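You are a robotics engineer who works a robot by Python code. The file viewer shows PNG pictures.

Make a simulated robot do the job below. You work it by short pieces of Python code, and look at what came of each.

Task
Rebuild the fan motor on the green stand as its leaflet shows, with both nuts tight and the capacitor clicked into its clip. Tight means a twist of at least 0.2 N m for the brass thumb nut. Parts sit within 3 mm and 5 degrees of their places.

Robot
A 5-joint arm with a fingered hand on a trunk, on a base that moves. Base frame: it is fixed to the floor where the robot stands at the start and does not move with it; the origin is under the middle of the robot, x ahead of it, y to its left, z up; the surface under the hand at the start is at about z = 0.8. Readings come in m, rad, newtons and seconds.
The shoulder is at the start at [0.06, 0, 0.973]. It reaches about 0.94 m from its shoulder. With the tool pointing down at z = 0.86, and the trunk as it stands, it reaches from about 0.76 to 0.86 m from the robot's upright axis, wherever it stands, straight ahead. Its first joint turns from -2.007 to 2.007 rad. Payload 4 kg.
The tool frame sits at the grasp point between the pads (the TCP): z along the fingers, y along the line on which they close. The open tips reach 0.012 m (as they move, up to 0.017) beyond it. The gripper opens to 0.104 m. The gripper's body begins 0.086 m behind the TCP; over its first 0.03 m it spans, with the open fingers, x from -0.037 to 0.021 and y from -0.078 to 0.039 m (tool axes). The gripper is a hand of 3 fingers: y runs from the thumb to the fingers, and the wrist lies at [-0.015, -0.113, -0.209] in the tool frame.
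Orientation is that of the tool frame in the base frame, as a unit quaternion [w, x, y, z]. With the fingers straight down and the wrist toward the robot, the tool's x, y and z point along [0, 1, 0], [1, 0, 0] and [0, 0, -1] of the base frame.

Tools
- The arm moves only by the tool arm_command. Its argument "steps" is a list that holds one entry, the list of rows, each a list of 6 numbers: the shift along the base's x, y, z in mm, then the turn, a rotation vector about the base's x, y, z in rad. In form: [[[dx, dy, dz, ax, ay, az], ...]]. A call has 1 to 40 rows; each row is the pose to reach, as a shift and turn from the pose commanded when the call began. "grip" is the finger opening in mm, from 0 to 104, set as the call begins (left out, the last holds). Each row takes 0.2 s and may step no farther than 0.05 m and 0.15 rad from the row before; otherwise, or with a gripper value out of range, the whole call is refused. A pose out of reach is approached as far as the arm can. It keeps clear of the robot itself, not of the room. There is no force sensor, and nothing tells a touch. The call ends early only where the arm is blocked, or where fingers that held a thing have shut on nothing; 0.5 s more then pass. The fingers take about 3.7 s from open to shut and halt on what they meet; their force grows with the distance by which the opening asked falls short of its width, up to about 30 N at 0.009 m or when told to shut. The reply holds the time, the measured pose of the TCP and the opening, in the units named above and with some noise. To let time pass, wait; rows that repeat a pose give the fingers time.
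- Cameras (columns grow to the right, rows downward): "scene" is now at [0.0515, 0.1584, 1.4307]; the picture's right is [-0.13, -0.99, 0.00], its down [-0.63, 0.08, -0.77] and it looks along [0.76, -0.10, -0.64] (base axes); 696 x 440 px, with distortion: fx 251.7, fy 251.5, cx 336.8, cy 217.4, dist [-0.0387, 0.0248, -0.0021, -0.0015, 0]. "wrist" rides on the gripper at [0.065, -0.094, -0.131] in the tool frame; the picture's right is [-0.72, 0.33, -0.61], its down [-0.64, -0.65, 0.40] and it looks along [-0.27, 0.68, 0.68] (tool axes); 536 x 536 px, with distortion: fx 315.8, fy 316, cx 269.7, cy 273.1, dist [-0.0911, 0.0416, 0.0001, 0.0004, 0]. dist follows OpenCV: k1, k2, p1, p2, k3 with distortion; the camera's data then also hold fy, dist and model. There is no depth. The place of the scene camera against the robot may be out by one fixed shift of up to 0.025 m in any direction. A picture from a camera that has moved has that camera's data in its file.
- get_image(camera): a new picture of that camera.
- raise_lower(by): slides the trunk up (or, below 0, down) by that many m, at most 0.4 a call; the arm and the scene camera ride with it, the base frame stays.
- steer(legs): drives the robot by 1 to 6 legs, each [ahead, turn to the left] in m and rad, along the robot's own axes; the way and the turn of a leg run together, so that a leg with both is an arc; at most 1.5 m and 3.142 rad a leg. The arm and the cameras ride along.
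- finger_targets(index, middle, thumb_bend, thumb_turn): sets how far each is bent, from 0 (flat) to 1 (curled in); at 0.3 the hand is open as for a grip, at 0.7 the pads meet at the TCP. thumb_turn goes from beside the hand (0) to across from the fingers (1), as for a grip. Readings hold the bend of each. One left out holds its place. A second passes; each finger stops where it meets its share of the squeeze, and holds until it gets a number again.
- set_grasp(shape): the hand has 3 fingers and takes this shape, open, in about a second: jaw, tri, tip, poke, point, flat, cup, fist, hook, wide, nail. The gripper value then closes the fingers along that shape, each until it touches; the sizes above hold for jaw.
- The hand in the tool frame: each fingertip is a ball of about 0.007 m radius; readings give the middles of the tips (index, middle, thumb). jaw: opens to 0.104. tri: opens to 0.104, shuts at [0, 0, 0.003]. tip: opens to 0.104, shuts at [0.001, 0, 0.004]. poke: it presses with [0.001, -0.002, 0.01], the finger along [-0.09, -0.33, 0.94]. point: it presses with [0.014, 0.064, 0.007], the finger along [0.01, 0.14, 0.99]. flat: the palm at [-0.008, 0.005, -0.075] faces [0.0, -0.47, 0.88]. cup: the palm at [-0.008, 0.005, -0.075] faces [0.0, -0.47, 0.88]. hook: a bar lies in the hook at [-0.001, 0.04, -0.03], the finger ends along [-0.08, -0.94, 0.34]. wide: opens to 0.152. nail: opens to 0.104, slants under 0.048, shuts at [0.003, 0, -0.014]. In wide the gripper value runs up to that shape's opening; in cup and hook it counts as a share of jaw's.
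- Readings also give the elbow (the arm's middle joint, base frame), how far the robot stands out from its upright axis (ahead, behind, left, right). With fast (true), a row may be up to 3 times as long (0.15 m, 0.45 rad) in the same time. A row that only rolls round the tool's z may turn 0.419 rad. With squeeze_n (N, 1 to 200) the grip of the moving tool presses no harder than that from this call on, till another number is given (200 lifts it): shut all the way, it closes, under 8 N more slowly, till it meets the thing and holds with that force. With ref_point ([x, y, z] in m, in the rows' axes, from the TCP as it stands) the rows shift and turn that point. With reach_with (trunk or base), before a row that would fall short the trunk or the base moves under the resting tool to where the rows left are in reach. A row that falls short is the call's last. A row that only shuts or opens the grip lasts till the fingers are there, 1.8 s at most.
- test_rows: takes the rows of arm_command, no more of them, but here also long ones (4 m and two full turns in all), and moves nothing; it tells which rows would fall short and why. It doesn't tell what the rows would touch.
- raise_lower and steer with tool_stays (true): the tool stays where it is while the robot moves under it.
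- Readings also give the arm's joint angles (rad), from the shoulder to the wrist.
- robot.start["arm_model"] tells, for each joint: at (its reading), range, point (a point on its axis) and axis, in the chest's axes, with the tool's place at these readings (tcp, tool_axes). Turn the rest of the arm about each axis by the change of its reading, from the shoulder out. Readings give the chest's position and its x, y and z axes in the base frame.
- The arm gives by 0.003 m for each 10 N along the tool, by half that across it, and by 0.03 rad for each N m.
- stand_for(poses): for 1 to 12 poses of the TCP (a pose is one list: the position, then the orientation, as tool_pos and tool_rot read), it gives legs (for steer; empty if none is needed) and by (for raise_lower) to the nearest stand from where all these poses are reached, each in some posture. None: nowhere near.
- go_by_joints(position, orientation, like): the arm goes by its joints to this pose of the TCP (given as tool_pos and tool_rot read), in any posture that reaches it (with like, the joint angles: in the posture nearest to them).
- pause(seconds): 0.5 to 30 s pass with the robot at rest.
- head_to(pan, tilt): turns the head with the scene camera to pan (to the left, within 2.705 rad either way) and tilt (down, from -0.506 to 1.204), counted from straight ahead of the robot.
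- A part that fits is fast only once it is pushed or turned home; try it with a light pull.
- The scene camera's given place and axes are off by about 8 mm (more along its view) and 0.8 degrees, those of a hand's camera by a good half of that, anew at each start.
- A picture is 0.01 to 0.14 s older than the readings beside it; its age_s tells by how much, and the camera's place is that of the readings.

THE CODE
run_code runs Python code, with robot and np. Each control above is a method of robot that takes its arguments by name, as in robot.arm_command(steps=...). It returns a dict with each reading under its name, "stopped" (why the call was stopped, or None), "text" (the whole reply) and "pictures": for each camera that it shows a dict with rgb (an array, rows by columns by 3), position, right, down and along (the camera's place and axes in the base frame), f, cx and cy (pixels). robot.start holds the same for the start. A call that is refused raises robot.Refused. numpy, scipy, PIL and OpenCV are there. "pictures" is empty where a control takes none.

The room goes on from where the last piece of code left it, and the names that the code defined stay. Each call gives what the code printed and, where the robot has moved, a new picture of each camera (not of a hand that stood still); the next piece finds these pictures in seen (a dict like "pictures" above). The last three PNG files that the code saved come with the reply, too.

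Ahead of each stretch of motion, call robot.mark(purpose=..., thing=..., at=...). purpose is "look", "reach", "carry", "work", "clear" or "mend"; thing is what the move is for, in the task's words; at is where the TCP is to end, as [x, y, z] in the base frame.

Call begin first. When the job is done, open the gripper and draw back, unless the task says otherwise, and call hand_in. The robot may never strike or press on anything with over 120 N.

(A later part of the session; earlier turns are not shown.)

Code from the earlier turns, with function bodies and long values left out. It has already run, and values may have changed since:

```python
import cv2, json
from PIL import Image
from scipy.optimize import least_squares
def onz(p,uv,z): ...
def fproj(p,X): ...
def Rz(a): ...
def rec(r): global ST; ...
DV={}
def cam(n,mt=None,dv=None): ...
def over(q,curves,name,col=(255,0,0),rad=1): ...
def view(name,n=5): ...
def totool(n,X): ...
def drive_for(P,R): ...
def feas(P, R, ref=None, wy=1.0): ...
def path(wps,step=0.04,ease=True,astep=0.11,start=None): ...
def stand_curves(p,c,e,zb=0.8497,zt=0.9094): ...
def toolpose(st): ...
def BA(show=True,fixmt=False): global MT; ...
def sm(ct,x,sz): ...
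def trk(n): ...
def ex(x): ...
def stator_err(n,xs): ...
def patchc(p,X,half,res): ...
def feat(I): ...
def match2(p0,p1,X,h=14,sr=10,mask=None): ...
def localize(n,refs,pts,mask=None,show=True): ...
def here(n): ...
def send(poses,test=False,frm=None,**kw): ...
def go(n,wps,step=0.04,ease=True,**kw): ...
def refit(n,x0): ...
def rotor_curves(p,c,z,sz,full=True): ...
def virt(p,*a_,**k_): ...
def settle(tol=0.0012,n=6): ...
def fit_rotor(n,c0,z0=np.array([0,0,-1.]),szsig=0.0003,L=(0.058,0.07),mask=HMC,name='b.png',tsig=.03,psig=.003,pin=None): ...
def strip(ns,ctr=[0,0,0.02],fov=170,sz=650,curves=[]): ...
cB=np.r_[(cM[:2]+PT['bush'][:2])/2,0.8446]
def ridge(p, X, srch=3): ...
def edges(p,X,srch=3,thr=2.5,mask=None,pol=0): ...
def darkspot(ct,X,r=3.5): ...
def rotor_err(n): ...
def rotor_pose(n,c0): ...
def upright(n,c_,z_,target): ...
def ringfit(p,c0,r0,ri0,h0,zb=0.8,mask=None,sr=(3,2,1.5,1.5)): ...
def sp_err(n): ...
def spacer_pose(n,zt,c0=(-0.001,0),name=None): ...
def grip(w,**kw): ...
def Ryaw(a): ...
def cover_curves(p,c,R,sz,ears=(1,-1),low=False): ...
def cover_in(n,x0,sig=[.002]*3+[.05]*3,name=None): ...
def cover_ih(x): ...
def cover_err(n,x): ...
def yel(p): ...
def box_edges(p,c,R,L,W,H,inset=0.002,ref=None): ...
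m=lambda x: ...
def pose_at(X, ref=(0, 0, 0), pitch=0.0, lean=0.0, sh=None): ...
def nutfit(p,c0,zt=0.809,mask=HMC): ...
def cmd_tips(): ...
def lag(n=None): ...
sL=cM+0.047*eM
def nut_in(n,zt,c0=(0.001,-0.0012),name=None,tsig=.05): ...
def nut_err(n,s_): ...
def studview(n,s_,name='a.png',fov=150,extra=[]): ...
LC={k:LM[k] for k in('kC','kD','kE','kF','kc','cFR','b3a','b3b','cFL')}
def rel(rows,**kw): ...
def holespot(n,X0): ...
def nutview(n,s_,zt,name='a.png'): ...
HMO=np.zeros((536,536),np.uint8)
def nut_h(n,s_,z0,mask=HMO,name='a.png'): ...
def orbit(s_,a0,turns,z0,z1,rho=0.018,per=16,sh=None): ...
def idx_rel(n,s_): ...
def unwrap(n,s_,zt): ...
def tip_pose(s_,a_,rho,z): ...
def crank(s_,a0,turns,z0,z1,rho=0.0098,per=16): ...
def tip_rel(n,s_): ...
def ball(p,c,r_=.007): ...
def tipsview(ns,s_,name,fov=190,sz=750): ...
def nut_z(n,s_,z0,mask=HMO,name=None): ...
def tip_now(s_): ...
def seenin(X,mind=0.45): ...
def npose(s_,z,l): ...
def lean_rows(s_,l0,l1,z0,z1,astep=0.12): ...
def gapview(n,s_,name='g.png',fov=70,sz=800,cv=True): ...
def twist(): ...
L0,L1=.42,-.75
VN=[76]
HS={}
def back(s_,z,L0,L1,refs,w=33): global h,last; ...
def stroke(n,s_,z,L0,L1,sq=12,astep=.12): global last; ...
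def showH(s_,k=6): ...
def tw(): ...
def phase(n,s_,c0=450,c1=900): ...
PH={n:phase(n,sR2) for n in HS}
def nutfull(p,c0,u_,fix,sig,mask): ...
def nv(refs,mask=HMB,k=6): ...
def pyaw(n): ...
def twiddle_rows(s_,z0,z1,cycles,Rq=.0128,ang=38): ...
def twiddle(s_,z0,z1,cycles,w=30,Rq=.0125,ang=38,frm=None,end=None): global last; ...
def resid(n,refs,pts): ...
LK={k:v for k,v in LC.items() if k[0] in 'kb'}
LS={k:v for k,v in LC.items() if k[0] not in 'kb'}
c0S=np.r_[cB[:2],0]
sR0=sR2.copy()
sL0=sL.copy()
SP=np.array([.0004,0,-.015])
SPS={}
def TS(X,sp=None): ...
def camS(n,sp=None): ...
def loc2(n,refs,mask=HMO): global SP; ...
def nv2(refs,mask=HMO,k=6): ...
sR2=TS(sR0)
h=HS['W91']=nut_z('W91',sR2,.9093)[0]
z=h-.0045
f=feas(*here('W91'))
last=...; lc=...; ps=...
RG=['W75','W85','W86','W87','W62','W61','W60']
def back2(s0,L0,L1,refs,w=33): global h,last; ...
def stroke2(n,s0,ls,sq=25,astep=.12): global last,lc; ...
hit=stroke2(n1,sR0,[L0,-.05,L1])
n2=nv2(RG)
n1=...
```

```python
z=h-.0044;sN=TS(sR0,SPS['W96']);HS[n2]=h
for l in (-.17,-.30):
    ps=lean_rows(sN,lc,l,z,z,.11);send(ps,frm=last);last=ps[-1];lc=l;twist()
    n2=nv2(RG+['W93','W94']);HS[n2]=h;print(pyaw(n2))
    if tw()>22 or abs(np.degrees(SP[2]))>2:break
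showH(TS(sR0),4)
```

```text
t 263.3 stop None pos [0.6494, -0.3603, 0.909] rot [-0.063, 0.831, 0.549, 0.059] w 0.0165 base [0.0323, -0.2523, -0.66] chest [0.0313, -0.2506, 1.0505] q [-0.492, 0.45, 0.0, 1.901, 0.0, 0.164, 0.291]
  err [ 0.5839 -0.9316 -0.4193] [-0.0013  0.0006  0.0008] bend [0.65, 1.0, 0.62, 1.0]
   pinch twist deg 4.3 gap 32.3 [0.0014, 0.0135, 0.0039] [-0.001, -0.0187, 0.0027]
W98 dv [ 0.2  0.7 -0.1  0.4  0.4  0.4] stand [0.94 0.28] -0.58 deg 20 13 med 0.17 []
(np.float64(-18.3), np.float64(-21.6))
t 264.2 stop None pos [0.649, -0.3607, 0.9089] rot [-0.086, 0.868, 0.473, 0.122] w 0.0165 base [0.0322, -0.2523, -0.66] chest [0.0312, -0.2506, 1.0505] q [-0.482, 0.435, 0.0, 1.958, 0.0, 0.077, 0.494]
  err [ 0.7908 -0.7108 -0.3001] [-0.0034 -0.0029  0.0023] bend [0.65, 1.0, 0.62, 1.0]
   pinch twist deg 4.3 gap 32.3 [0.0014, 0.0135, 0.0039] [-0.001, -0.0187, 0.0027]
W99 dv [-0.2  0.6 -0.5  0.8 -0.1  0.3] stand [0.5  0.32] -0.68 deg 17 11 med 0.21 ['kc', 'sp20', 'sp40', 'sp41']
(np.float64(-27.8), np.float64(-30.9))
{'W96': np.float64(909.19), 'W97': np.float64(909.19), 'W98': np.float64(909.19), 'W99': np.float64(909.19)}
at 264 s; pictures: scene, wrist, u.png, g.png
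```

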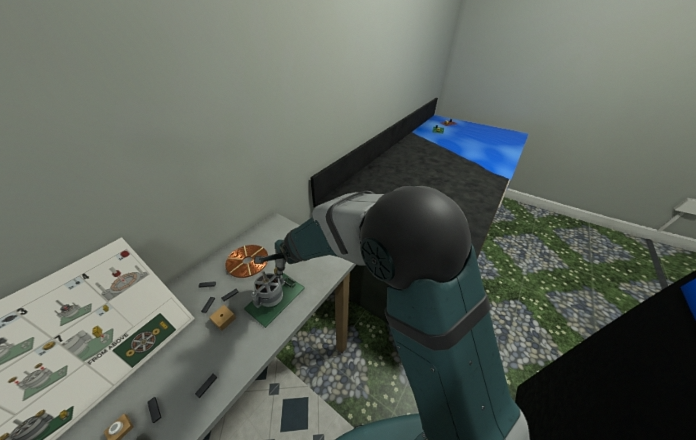

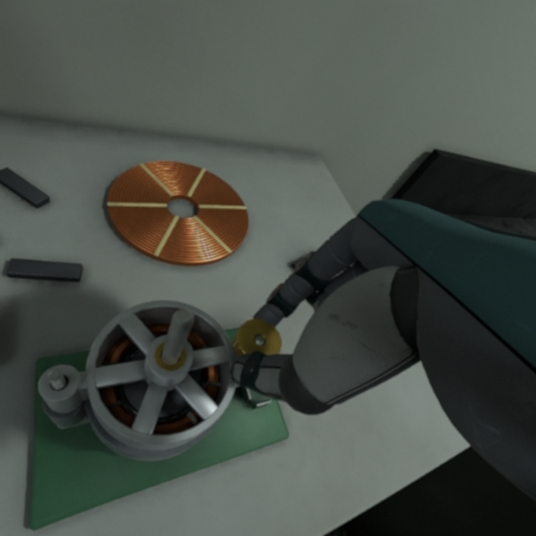

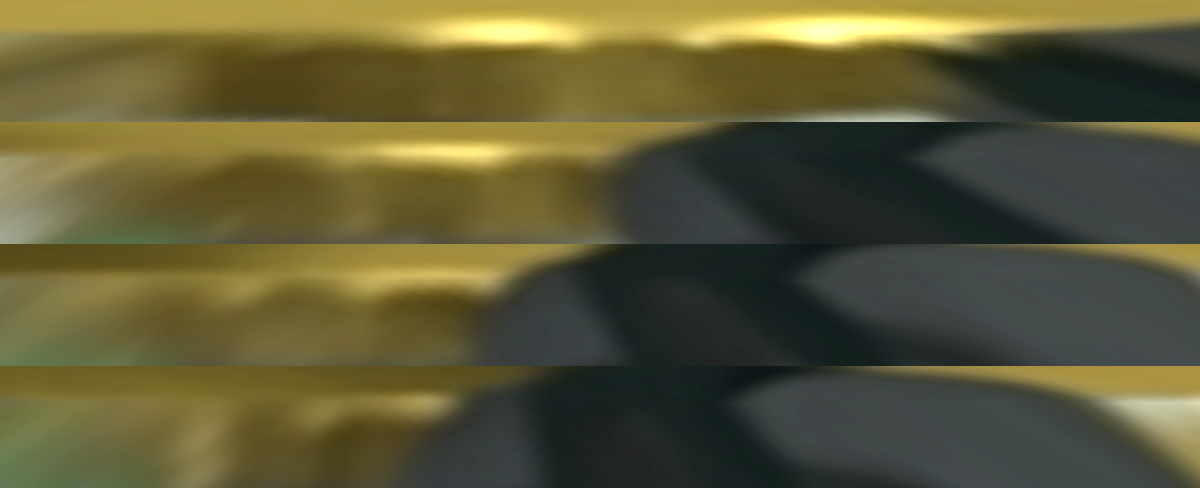

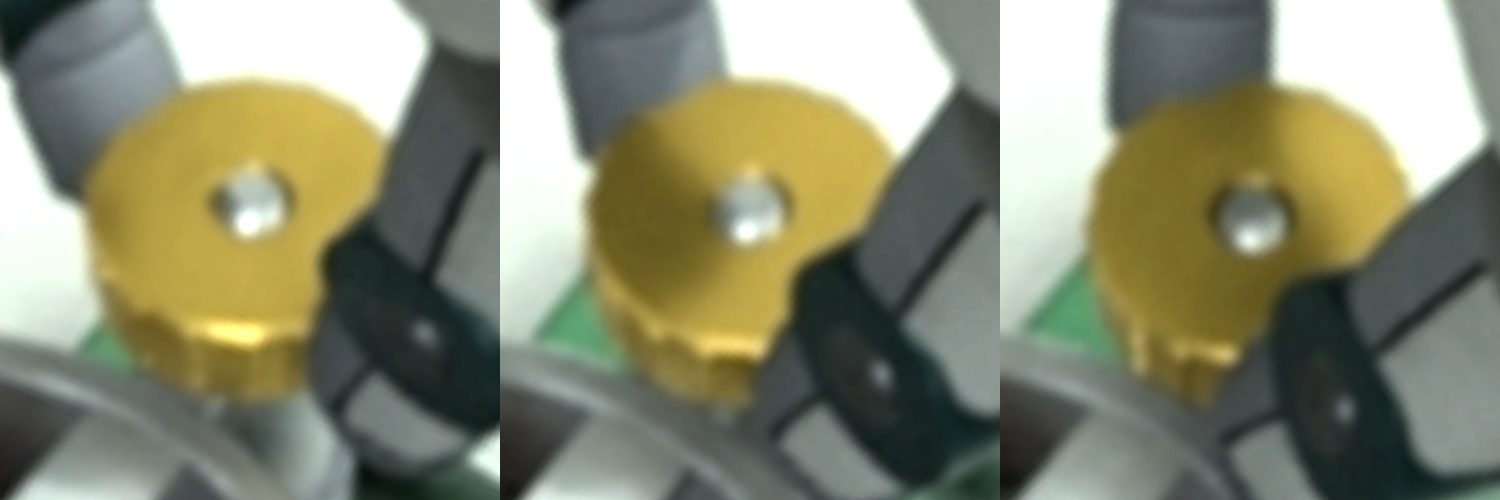

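```python
for k in('W97','W98','W99'):HS.pop(k,None)
ps=lean_rows(sN,lc,L1,z,z,.12);send(ps,frm=last);last=ps[-1];lc=L1;twist()
if tw()<10:
    n1=back2(sR0,L0,L1,['W75','W84'])
    hit=stroke2(n1,sR0,[L0,-.2,L1]);n2=nv2(RG+['W93','W94']);print(hit)
    if not hit and abs(np.degrees(SP[2]))<1.6:n1=back2(sR0,L0,L1,['W75','W84'])
showH(TS(sR0),4)
```

```text
t 265.8 stop None pos [0.6466, -0.3618, 0.9081] rot [-0.124, 0.887, 0.284, 0.342] w 0.0165 base [0.0322, -0.2523, -0.658] chest [0.0311, -0.2506, 1.0506] q [-0.466, 0.435, 0.0, 2.183, 0.0, -0.403, 1.014]
  err [ 0.6273 -0.8539 -0.0923] [-0.0066  0.0012  0.0042] bend [0.64, 1.0, 0.61, 1.0]
   pinch twist deg -2.3 gap 32.6 [0.0004, 0.014, 0.0045] [0.0017, -0.0185, 0.0029]
t 270.1 stop None pos [0.648, -0.3587, 0.909] rot [0.163, 0.533, 0.82, -0.129] w 0.034 base [0.0322, -0.2523, -0.66] chest [0.0309, -0.2506, 1.0506] q [-0.557, 0.435, 0.0, 1.953, 0.0, 0.033, -0.663]
  err [-0.1989 -1.5018 -0.3348] [ 0.0017  0.0015 -0.0028] bend [0.57, 0.93, 0.56, 1.0]
W100 dv [ 0.4  1.1 -0.   0.4 -1.3  2. ] stand [0.59 0.25] -0.88 deg 19 13 med 0.33 ['kD', 'cFR', 'sp21', 'sp30', 'sp31', 'sp41']
efit n 67 med 0.45 x [ 0.     -0.      0.9089] sd*1e3 [0.03 0.03 0.08]
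W100 nut top 0.90889 phase 6.2 centre in tool [ 0.0006 -0.0014  0.0037]
t 274.0 stop None pos [0.6481, -0.3596, 0.9092] rot [-0.069, 0.84, 0.533, 0.073] w 0.0169 base [0.0322, -0.2523, -0.66] chest [0.0312, -0.2507, 1.0505] q [-0.49, 0.447, 0.0, 1.913, 0.0, 0.145, 0.337]
  err [-0.1264  0.1312 -0.0092] [-0.0031 -0.0011  0.005 ] bend [0.65, 1.0, 0.62, 1.0]
   pinch twist deg 1.6 gap 33.2 [-0.0002, 0.0142, 0.0035] [-0.0011, -0.019, 0.0037]
t 276.0 stop None pos [0.6457, -0.3608, 0.9089] rot [-0.124, 0.886, 0.285, 0.343] w 0.0169 base [0.0322, -0.2523, -0.66] chest [0.0312, -0.2507, 1.0506] q [-0.466, 0.433, 0.0, 2.187, 0.0, -0.405, 1.014]
  err [-0.5062  0.2222  0.5874] [-0.0065  0.0004  0.0054] bend [0.63, 1.0, 0.62, 1.0]
   pinch twist deg -0.5 gap 31.8 [0.0, 0.0144, 0.0041] [0.0003, -0.0173, 0.0023]
W101 dv [ 0.8  1.1 -0.  -0.1  3.1  0.4] stand [0.7  0.42] -1.05 deg 14 7 med 0.16 []
False
t 280.3 stop None pos [0.647, -0.3579, 0.9096] rot [0.163, 0.531, 0.821, -0.131] w 0.0334 base [0.0322, -0.2523, -0.66] chest [0.0308, -0.2506, 1.0506] q [-0.557, 0.428, 0.0, 1.957, 0.0, 0.037, -0.668]
  err [-1.3778 -1.1289  1.1955] [-0.0016  0.0033  0.0007] bend [0.56, 0.93, 0.57, 1.0]
W102 dv [-0.4  1.3  0.1 -1.2 -1.8  0.6] stand [0.39 0.66] -1.11 deg 19 13 med 0.23 ['kD', 'cFR', 'sp00', 'sp21', 'sp30', 'sp31']
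efit n 70 med 0.48 x [ 0.    -0.     0.909] sd*1e3 [0.03 0.03 0.08]
W102 nut top 0.90905 phase -3.7 centre in tool [0.0003 0.0001 0.0052]
{'W91': np.float64(909.35), 'W96': np.float64(909.19), 'W100': np.float64(908.89), 'W102': np.float64(909.05)}
at 280 s; pictures: scene, wrist, u.png, g.png
```

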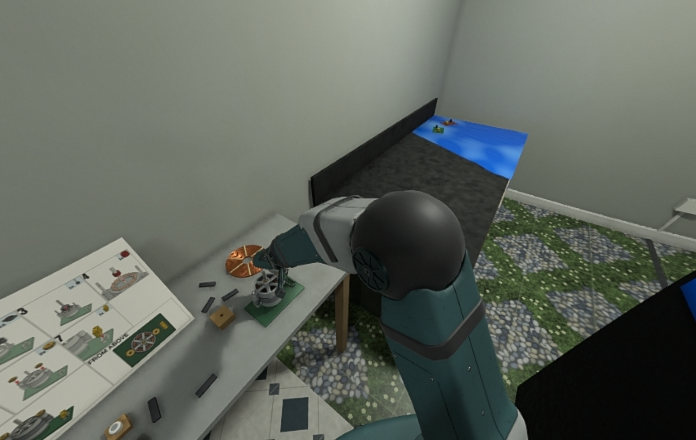

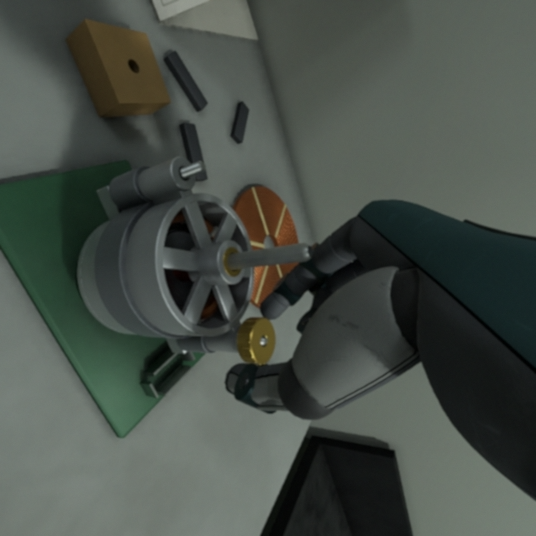

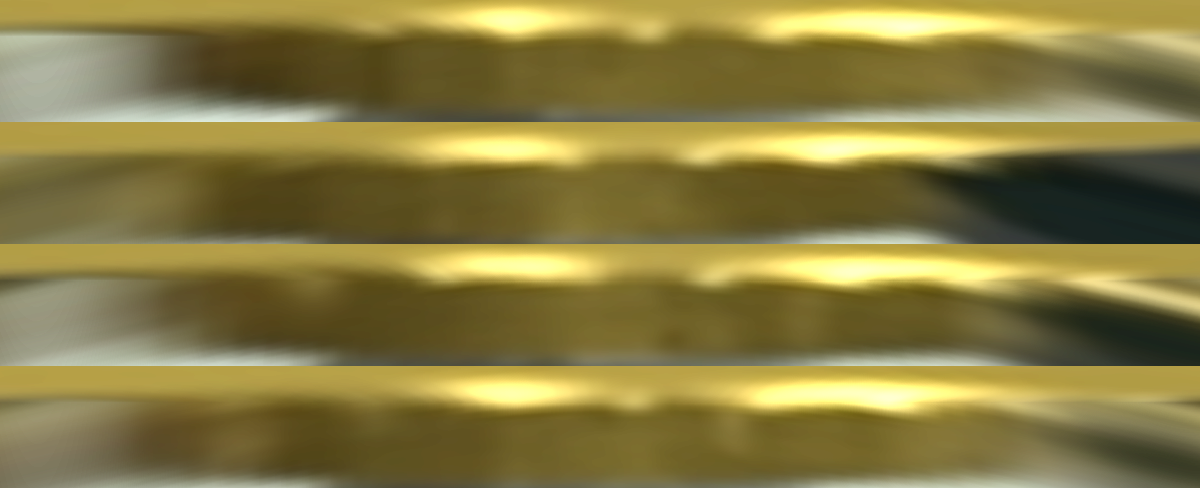

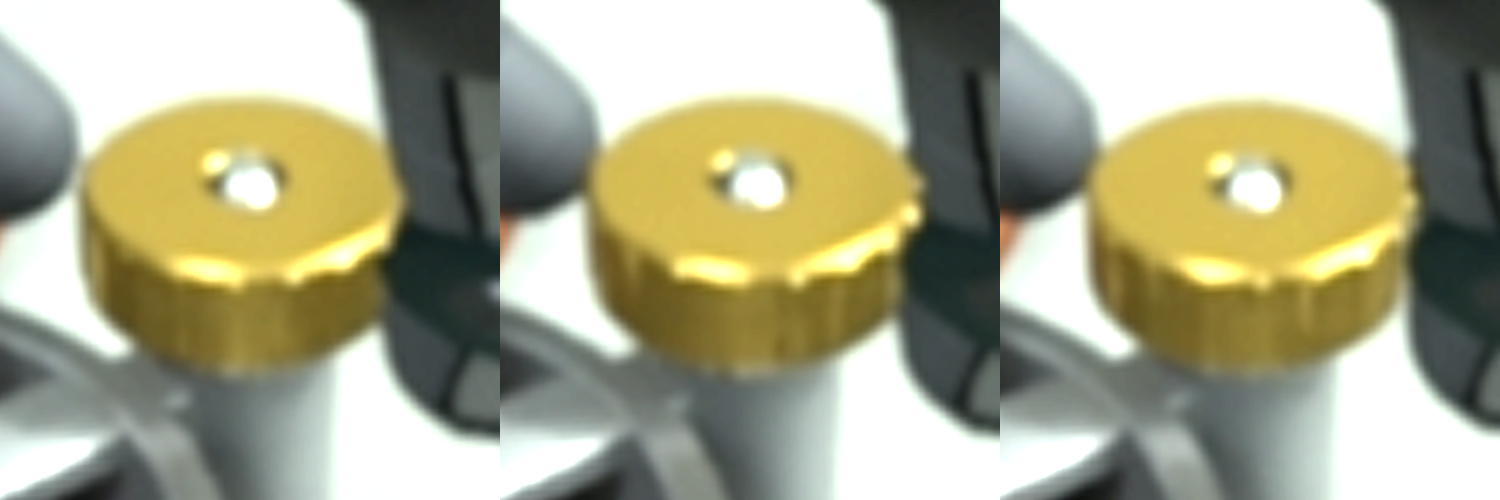

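```python
def cropv(n,X,fov=150,sz=520,gain=1.8):
    p=cam(n);a=virt(p,fproj(p,TS(X,SPS.get(n,np.zeros(3))))[0],fov,sz,gain=gain);return np.array(over(a,[],None))
ns=['W84','W91','W96','W100','W102']
Xc=np.r_[sR0[:2]+[0,.012],.882]
ims=[cropv(n,Xc,150,700) for n in ns]
Image.fromarray(np.hstack([ims[0],ims[-1]])).save('a1.png')
g=lambda a:cv2.cvtColor(a,cv2.COLOR_RGB2GRAY).astype(np.float32)
Image.fromarray(np.hstack([np.clip(128+3*(g(ims[k])-g(ims[1])),0,255) for k in (2,4)]).astype(np.uint8)).save('a2.png')
for n in ns[2:]:
    p0=camS('W91');p1=camS(n);o={}
    for k,Y in dict(nut=np.r_[sR0[:2]+[-.004,.009],.9085],hole=np.r_[sR0[:2],.9095],sp30=LC['sp30'],sp21=LC['sp21'],sp00=LC['sp00'],eL=LC['eL'],studL=sL0,cFR=LC['cFR']).items():
        m=match2(p0,p1,Y,h=9 if k in('hole','studL') else 14);o[k]=None if not m else np.round((onz(p1,m[0],Y[2]).ravel()-Y)[:2]*1000,2).tolist()
    print(n,o)
```

```text
W96 {'nut': [-0.49, -0.39], 'hole': [-0.13, 0.13], 'sp30': [-0.16, 0.26], 'sp21': [-0.02, 0.01], 'sp00': [0.03, 0.03], 'eL': [-0.08, -0.09], 'studL': [-0.47, -0.17], 'cFR': [0.11, -0.14]}
W100 {'nut': None, 'hole': [-0.4, 0.05], 'sp30': [-0.43, 0.29], 'sp21': [-0.28, 0.1], 'sp00': [0.08, 0.0], 'eL': [-0.19, -0.21], 'studL': [-0.87, -0.39], 'cFR': [-0.02, -0.03]}
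W102 {'nut': [-0.22, -0.21], 'hole': [-0.31, 0.06], 'sp30': [-0.27, 0.21], 'sp21': [-0.28, 0.06], 'sp00': [0.1, 0.02], 'eL': [-0.26, -0.19], 'studL': [-1.14, -0.39], 'cFR': [0.21, -0.13]}
at 280 s; pictures: a1.png, a2.png
```

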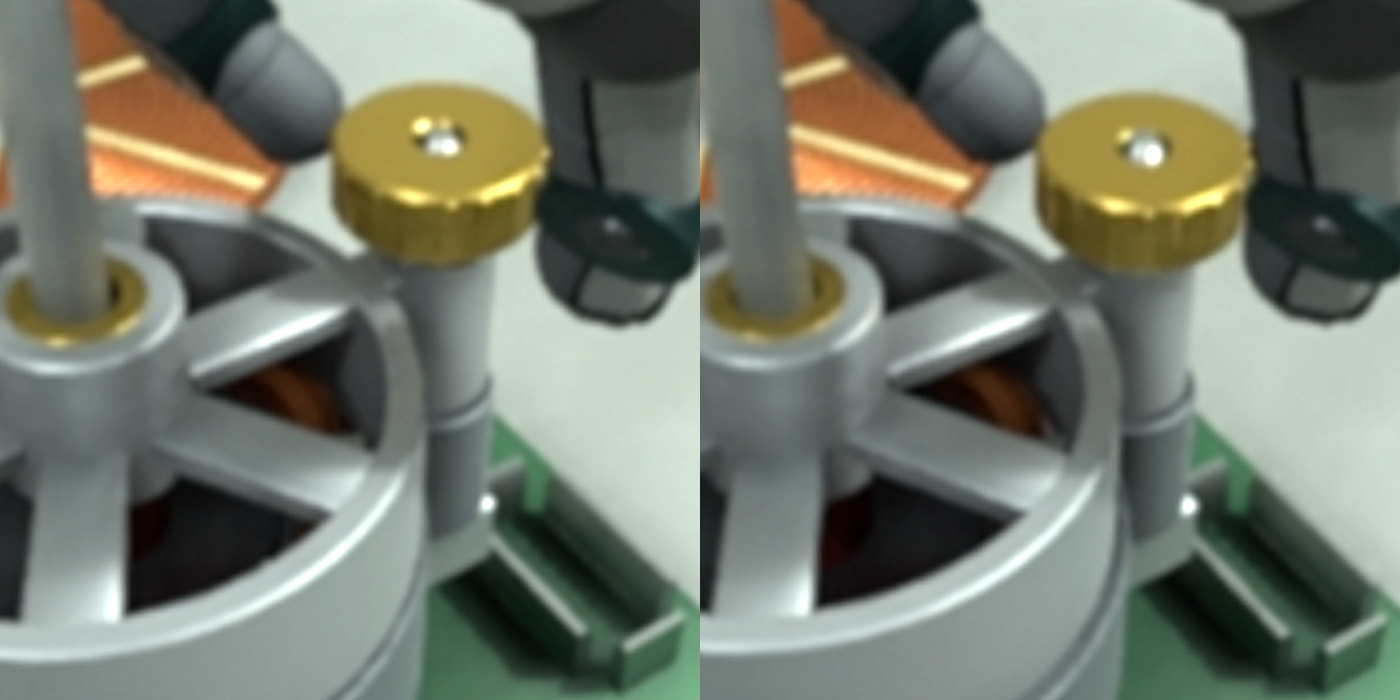

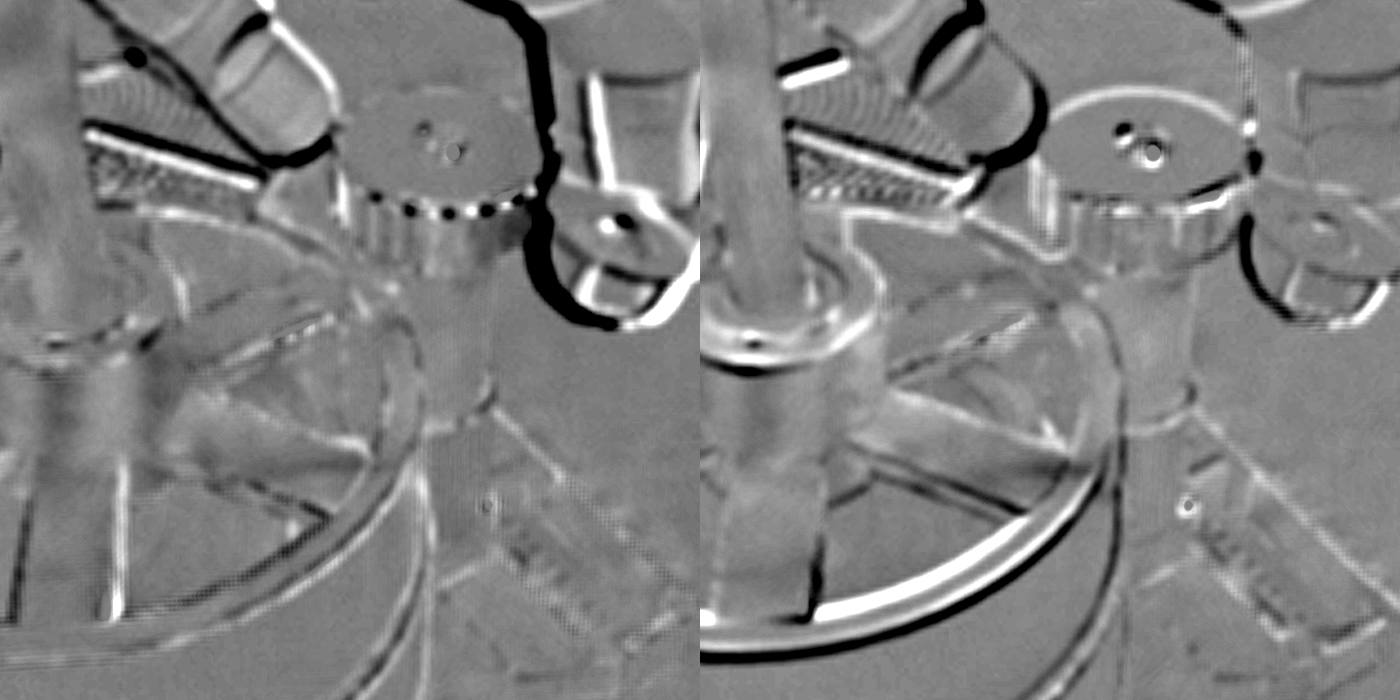

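```python
p=cam('W84');im=p['rgb'].astype(np.uint8)
# fixed points picked in W84 (pixel, height)
pk=dict(wb1=((66,42),.835),wb2=((98,116),.802),wb3=((168,100),.835),wbh=((133,66),.835),b1=((166,53),.806),b2=((203,107),.806),b4=((240,102),.806),b5=((235,141),.806),pl1=((129,162),.805),pl2=((122,438),.805),cl1=((152,396),.81),cl2=((147,376),.81),e1=((100,191),.825))
LF=dict(LK);LF['cFR']=LC['cFR']
for k,(u,zz) in pk.items():LF[k]=onz(p,np.array(u,float),zz).ravel()
LF['studL']=sL0-[0,0,.001]
a=cv2.resize(np.clip(im*1.6,0,255).astype(np.uint8),None,fx=2,fy=2,interpolation=cv2.INTER_CUBIC)
for k,Y in LF.items():
    u=(fproj(p,Y)[0]*2+.5).astype(int);cv2.circle(a,tuple(int(v) for v in u),3,(255,0,0),-1);cv2.putText(a,k,(int(u[0])+4,int(u[1])),0,.45,(255,255,0))
Image.fromarray(a).save('a1.png')
LF2={k:v for k,v in LF.items() if k not in('kc','studL','e1')}
SP=np.zeros(3);SPS={}
for n in ['W81','W82','W83','W91','W96','W100','W102']:
    localize(n,['W84'],LF2,mask=HMO);HS[n]=nut_z(n,sR0,HS[n])[0];PH[n]=phase(n,sR0);print('   ',n,round(HS[n]*1000,2),round(PH[n],1))
resid('W102',['W84'],{**LF,**LC})
showH(sR0,6)
```

```text
W81 dv [ 0.25  0.87  0.71 -1.62  0.44  3.17] 18 pts, med 0.13 bad ['kD', 'b3b', 'pl1']
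efit n 62 med 0.29 x [0.     0.     0.9105] sd*1e3 [0.04 0.04 0.08]
    W81 910.53 -2.8
W82 dv [-0.01  1.2  -0.33 -0.27  0.02  2.95] 18 pts, med 0.08 bad ['kD', 'b3b', 'pl1']
efit n 63 med 0.35 x [0.     0.     0.9103] sd*1e3 [0.03 0.04 0.08]
    W82 910.26 3.2
W83 dv [ 0.39  0.55 -0.04 -0.24  1.26  1.33] 18 pts, med 0.15 bad ['wb1', 'pl1']
efit n 59 med 0.36 x [0.     0.     0.9101] sd*1e3 [0.03 0.04 0.08]
    W83 910.12 -1.9
W91 dv [ 0.31  0.73  1.19 -1.14  0.48  2.06] 18 pts, med 0.09 bad ['wb1', 'pl1']
efit n 63 med 0.36 x [0.     0.     0.9094] sd*1e3 [0.03 0.03 0.08]
    W91 909.41 -6.9
W96 dv [ 1.08  1.16  0.66 -0.76  0.54  3.57] 18 pts, med 0.09 bad ['kD']
efit n 59 med 0.32 x [0.     0.     0.9093] sd*1e3 [0.04 0.04 0.08]
    W96 909.34 4.6
W100 dv [ 0.85  1.2   0.27 -0.6  -0.21  2.63] 18 pts, med 0.08 bad ['kD', 'wb1', 'pl1']
efit n 65 med 0.42 x [0.     0.     0.9093] sd*1e3 [0.04 0.04 0.09]
    W100 909.28 3.8
W102 dv [ 0.42  0.89  0.35 -0.53  0.16  3.4 ] 18 pts, med 0.07 bad ['kD']
efit n 70 med 0.47 x [0.     0.     0.9094] sd*1e3 [0.04 0.03 0.09]
    W102 909.36 -5.8
W102 {'kD': [2.2, 0.6], 'kE': [-0.1, -0.1], 'kF': [-0.0, 0.1], 'kc': [0.1, 0.4], 'b3a': [-0.0, -0.1], 'b3b': [-0.1, 0.1], 'cFR': [-0.0, 0.0], 'wb1': [0.1, -0.0], 'wb2': [0.1, 0.1], 'wb3': [-0.1, -0.1], 'wbh': [-0.1, -0.0], 'b1': [0.0, 0.0], 'b2': [0.0, -0.0], 'b4': [0.1, -0.0], 'b5': [0.1, 0.0], 'pl1': [-0.0, 0.2], 'pl2': [-0.0, 0.0], 'cl1': [-0.0, -0.0], 'cl2': [-0.0, -0.1], 'e1': [-0.0, -0.0], 'studL': [0.3, 0.0], 'sp00': [2.0, 0.3], 'sp01': [1.9, 0.5], 'sp10': [1.7, 0.5], 'sp11': [1.4, 0.6], 'sp20': [0.9, 0.6], 'sp21': [0.5, 0.6], 'sp30': [0.3, 0.4], 'sp31': [0.3, 0.2], 'sp40': [0.5, -0.1], 'sp41': [2.1, -0.4], 'sp50': [1.7, -0.1], 'sp51': [1.8, 0.1]}
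{'W83': np.float64(910.12), 'W84': np.float64(910.03), 'W91': np.float64(909.41), 'W96': np.float64(909.34), 'W100': np.float64(909.28), 'W102': np.float64(909.36)}
at 280 s; pictures: a1.png, u.png, g.png
```

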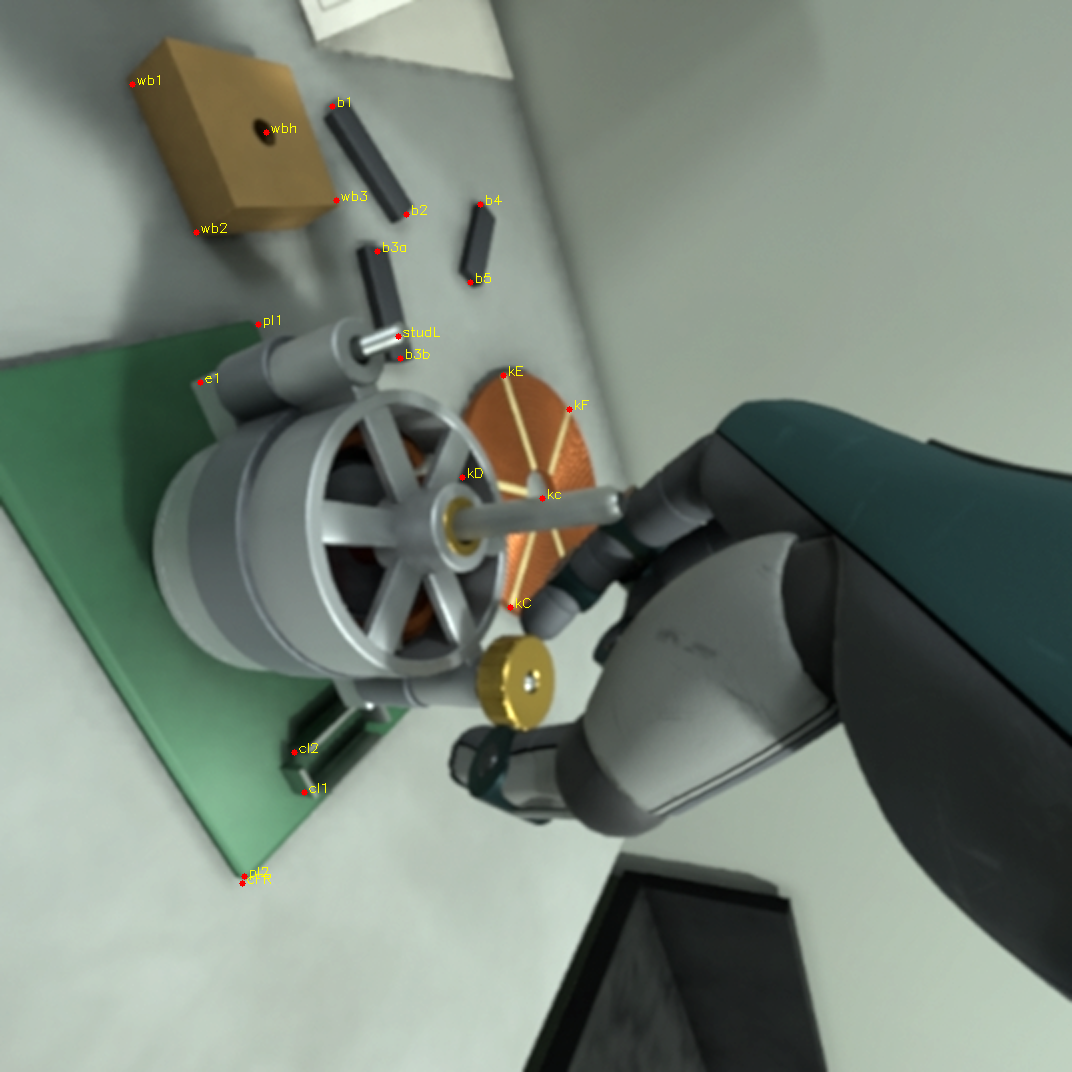

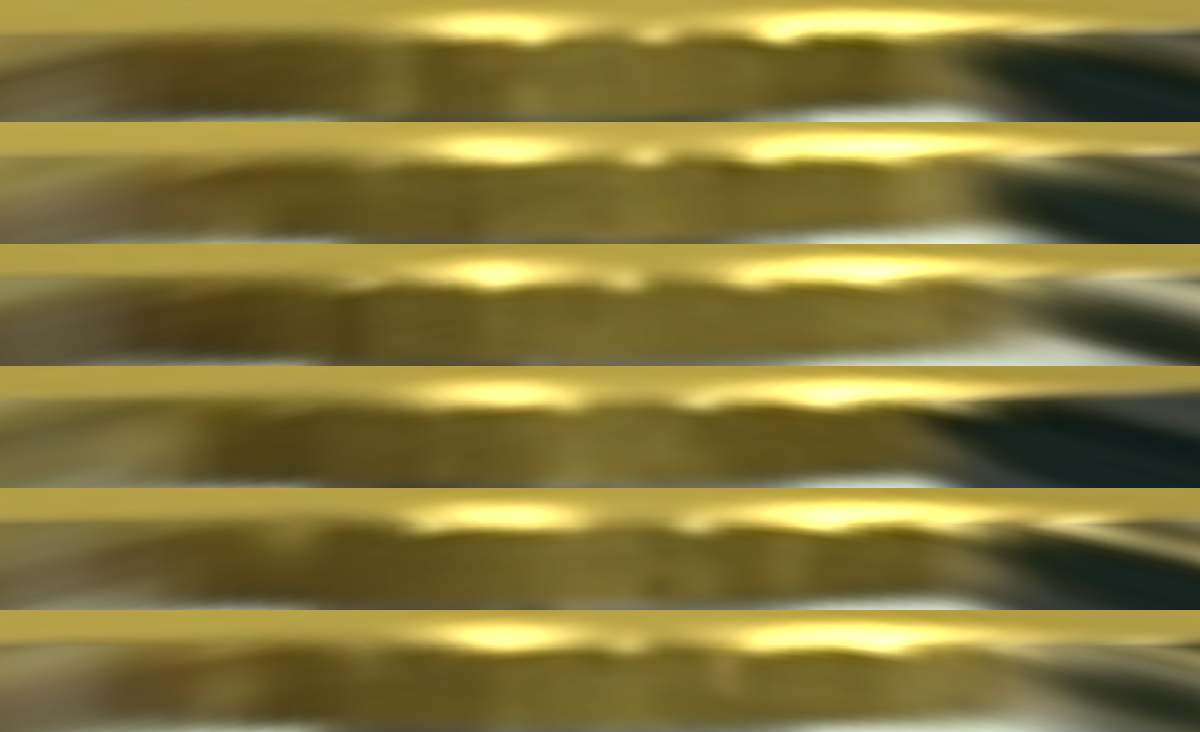

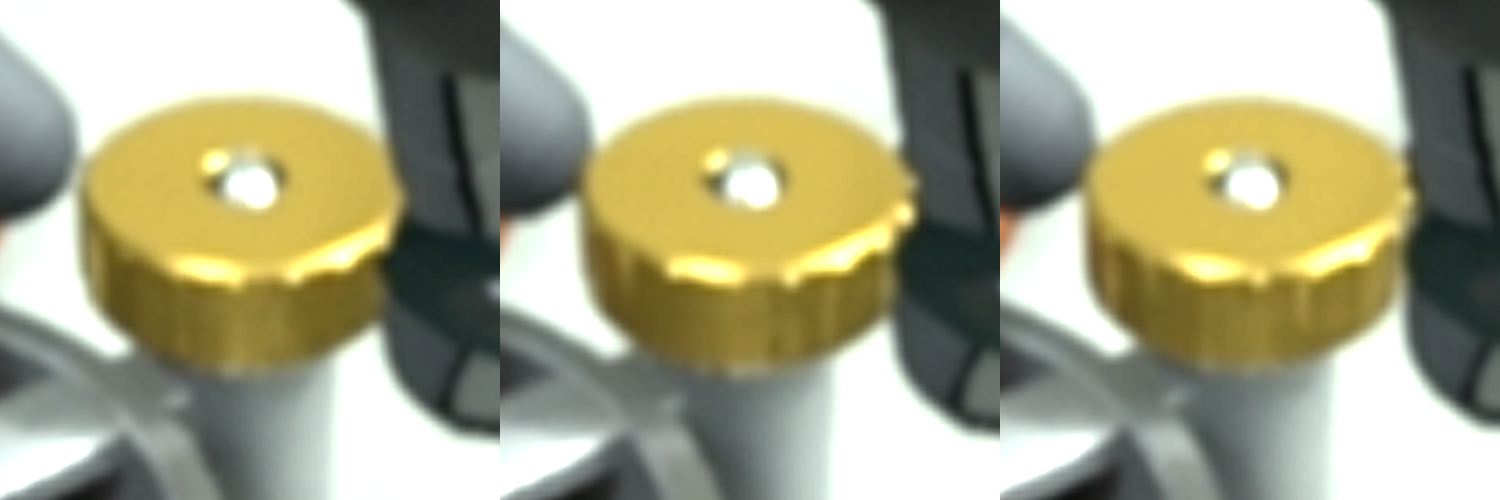

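```python
from scipy.ndimage import map_coordinates,gaussian_filter1d
def rimphase(n,s_,zt,show=None):
    p=cam(n);rgb=p['rgb'].astype(np.float32);Y=(rgb[...,0]+rgb[...,1])/2-rgb[...,2]
    d=s_-p['position'];az=np.degrees(np.arctan2(d[1],d[0]))
    A=np.radians(np.arange(az-55,az+92,.5));Rr=np.arange(.0095,.0150,.00005)
    X=np.stack([s_[0]+Rr[:,None]*np.cos(A),s_[1]+Rr[:,None]*np.sin(A),np.full((len(Rr),len(A)),zt)],-1)
    u=fproj(p,X.reshape(-1,3));V=map_coordinates(Y,[u[:,1],u[:,0]],order=3).reshape(X.shape[:2])
    a=V[:12].mean(0);b=V[-12:].mean(0);e=Rr[0]+((V-b)/(a-b)).sum(0)*.00005;ok=(a-b>25)&(b<12)
    B=np.stack([A*0+1,np.cos(A),np.sin(A),np.cos(2*A),np.sin(2*A),np.cos(5*A),np.sin(5*A),np.cos(18*A),np.sin(18*A)],1)
    w=ok*1.
    for _ in range(4):
        c=np.linalg.lstsq(B*w[:,None],e*w,rcond=None)[0];r_=e-B@c;w=ok/np.sqrt(1+(r_/.0001)**2)
    return np.degrees(np.arctan2(c[-1],c[-2]))/18,np.hypot(c[-1],c[-2])*1000,np.median(abs(r_[ok]))*1000,np.degrees(A),e-B[:,:-2]@c[:-2],ok
import matplotlib;matplotlib.use('Agg');import matplotlib.pyplot as plt
```

```text
Traceback (most recent call last):
  File "code119", line 14, in <module>
    import matplotlib;matplotlib.use('Agg');import matplotlib.pyplot as plt
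    ^^^^^^^^^^^^^^^^^
ModuleNotFoundError: No module named 'matplotlib'
at 280 s; pictures: none, as the robot has not moved
```

```python
LF3={k:v for k,v in LF.items() if k in ('kC','kD','kE','kF','cFR','b3a','b3b')}
for n,rf in (('W92',['W86','W87']),('W97',['W87','W60']),('W93',['W87','W60']),('W98',['W87','W60']),('W99',['W61','W60']),('W94',['W61','W76']),('W95',['W76']),('W101',['W76'])):
    localize(n,rf,LF3,mask=HMO,show=False)
ns=['W82','W83','W84','W85','W86','W87','W88','W90','W91','W92','W93','W94','W95','W96','W97','W98','W99','W100','W101','W102']
can=np.full((60*len(ns),1300,3),255,np.uint8)
for i,n in enumerate(ns):
    ph,am,md,A,e,ok=rimphase(n,sR0,HS.get(n,.9093)+.0002)
    print(n,'rim phase %.1f amp %.3f res %.3f'%(ph%20,am,md),'hl %.1f'%(PH[n]%20) if n in PH else '', 'pinch yaw',pyaw(n))
    for a_,e_,o_ in zip(A,e,ok):
        if o_:cv2.circle(can,(int((a_+210)*4),int(60*i+30-np.clip(e_*1e5,-29,29))),1,(0,0,0),-1)
    cv2.putText(can,n,(0,60*i+30),0,.5,(255,0,0))
for a_ in range(-200,120,20):cv2.line(can,((a_+210)*4,0),((a_+210)*4,2000),(150,150,255),1)
Image.fromarray(can).save('a1.png')
```

```text
W82 rim phase 17.7 amp 0.004 res 0.018 hl 3.2 pinch yaw (np.float64(23.7), np.float64(23.3))
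W83 rim phase 14.2 amp 0.001 res 0.029 hl 18.1 pinch yaw (np.float64(23.2), np.float64(23.3))
W84 rim phase 3.1 amp 0.010 res 0.020 hl 16.2 pinch yaw (np.float64(24.9), np.float64(23.3))
W85 rim phase 10.1 amp 0.021 res 0.034  pinch yaw (np.float64(19.5), np.float64(14.4))
W86 rim phase 14.1 amp 0.008 res 0.044  pinch yaw (np.float64(8.9), np.float64(5.6))
W87 rim phase 17.6 amp 0.035 res 0.036  pinch yaw (np.float64(-6.4), np.float64(-3.5))
W88 rim phase 10.8 amp 0.009 res 0.033  pinch yaw (np.float64(-15.0), np.float64(-7.8))
W90 rim phase 14.8 amp 0.017 res 0.032  pinch yaw (np.float64(-14.4), np.float64(-7.7))
W91 rim phase 16.6 amp 0.011 res 0.018 hl 13.1 pinch yaw (np.float64(24.0), np.float64(23.3))
W92 rim phase 0.5 amp 0.022 res 0.045  pinch yaw (np.float64(6.1), np.float64(2.2))
W93 rim phase 15.4 amp 0.052 res 0.029  pinch yaw (np.float64(-22.2), np.float64(-20.0))
W94 rim phase 19.2 amp 0.034 res 0.044  pinch yaw (np.float64(-36.4), np.float64(-38.4))
W95 rim phase 7.3 amp 0.039 res 0.025  pinch yaw (np.float64(-49.6), np.float64(-51.8))
W96 rim phase 10.9 amp 0.008 res 0.016 hl 4.6 pinch yaw (np.float64(21.7), np.float64(23.3))
W97 rim phase 11.7 amp 0.043 res 0.035  pinch yaw (np.float64(-2.4), np.float64(-11.6))
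W98 rim phase 17.2 amp 0.025 res 0.041  pinch yaw (np.float64(-18.4), np.float64(-21.7))
W99 rim phase 11.5 amp 0.073 res 0.047  pinch yaw (np.float64(-27.8), np.float64(-30.9))
W100 rim phase 10.1 amp 0.011 res 0.016 hl 3.8 pinch yaw (np.float64(23.4), np.float64(23.3))
W101 rim phase 14.0 amp 0.043 res 0.043  pinch yaw (np.float64(-52.0), np.float64(-51.4))
W102 rim phase 17.1 amp 0.011 res 0.019 hl 14.2 pinch yaw (np.float64(23.1), np.float64(23.6))
at 280 s; pictures: a1.png
```

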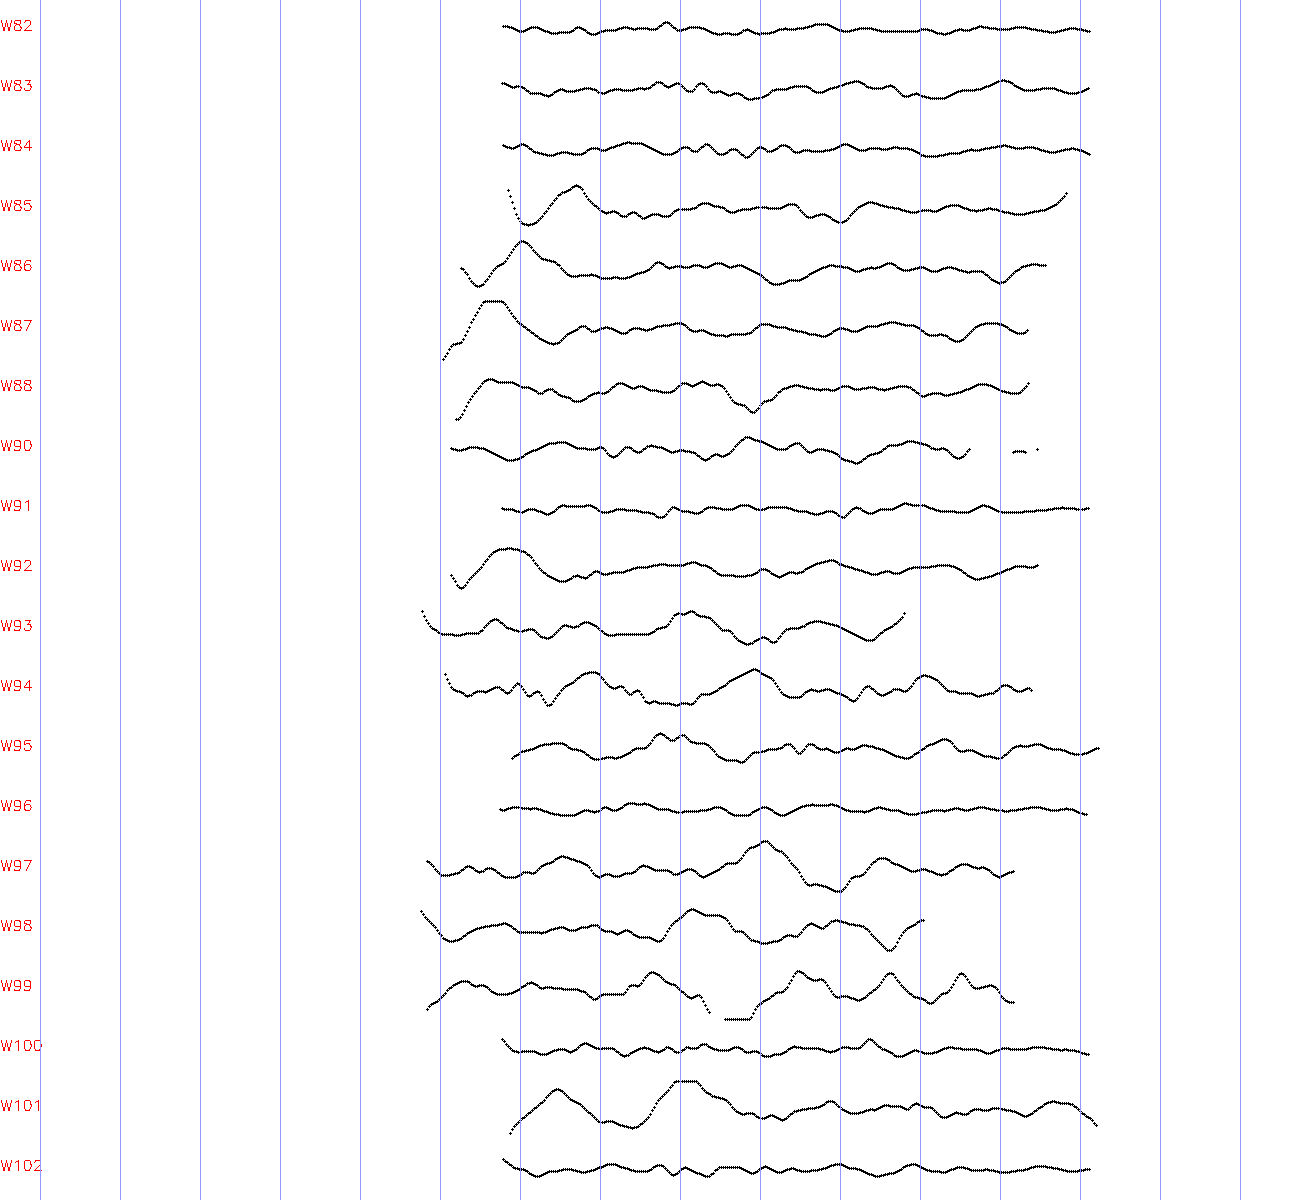

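```python
ns=['W84','W85','W86','W87','W91','W92','W93','W96','W97','W98','W99','W100','W102']
rows=[]
for n in ns:
    U=unwrap(n,sR0,HS.get(n,.9100 if n<'W9' and len(n)==3 else .9093))[15:115,150:950].copy();cv2.putText(U,n+' %.0f'%pyaw(n)[1],(0,90),0,.6,(255,255,255),2)
    for c in range(0,1200,133):cv2.line(U,(c-150,0),(c-150,8),(255,0,0),1)
    rows.append(U)
Image.fromarray(np.vstack(rows)).save('a1.png')
Xc=np.r_[sL0[:2]+[0,-.012],.868]
Image.fromarray(np.hstack([cropv(n,Xc,170,750) for n in('W84','W102')])).save('a2.png')
Xc=np.r_[cB[:2]+[-.03,0],.855]
Image.fromarray(np.hstack([cropv(n,Xc,200,750) for n in('W84','W102')])).save('a3.png')
```

```text
at 280 s; pictures: a1.png, a2.png, a3.png
```

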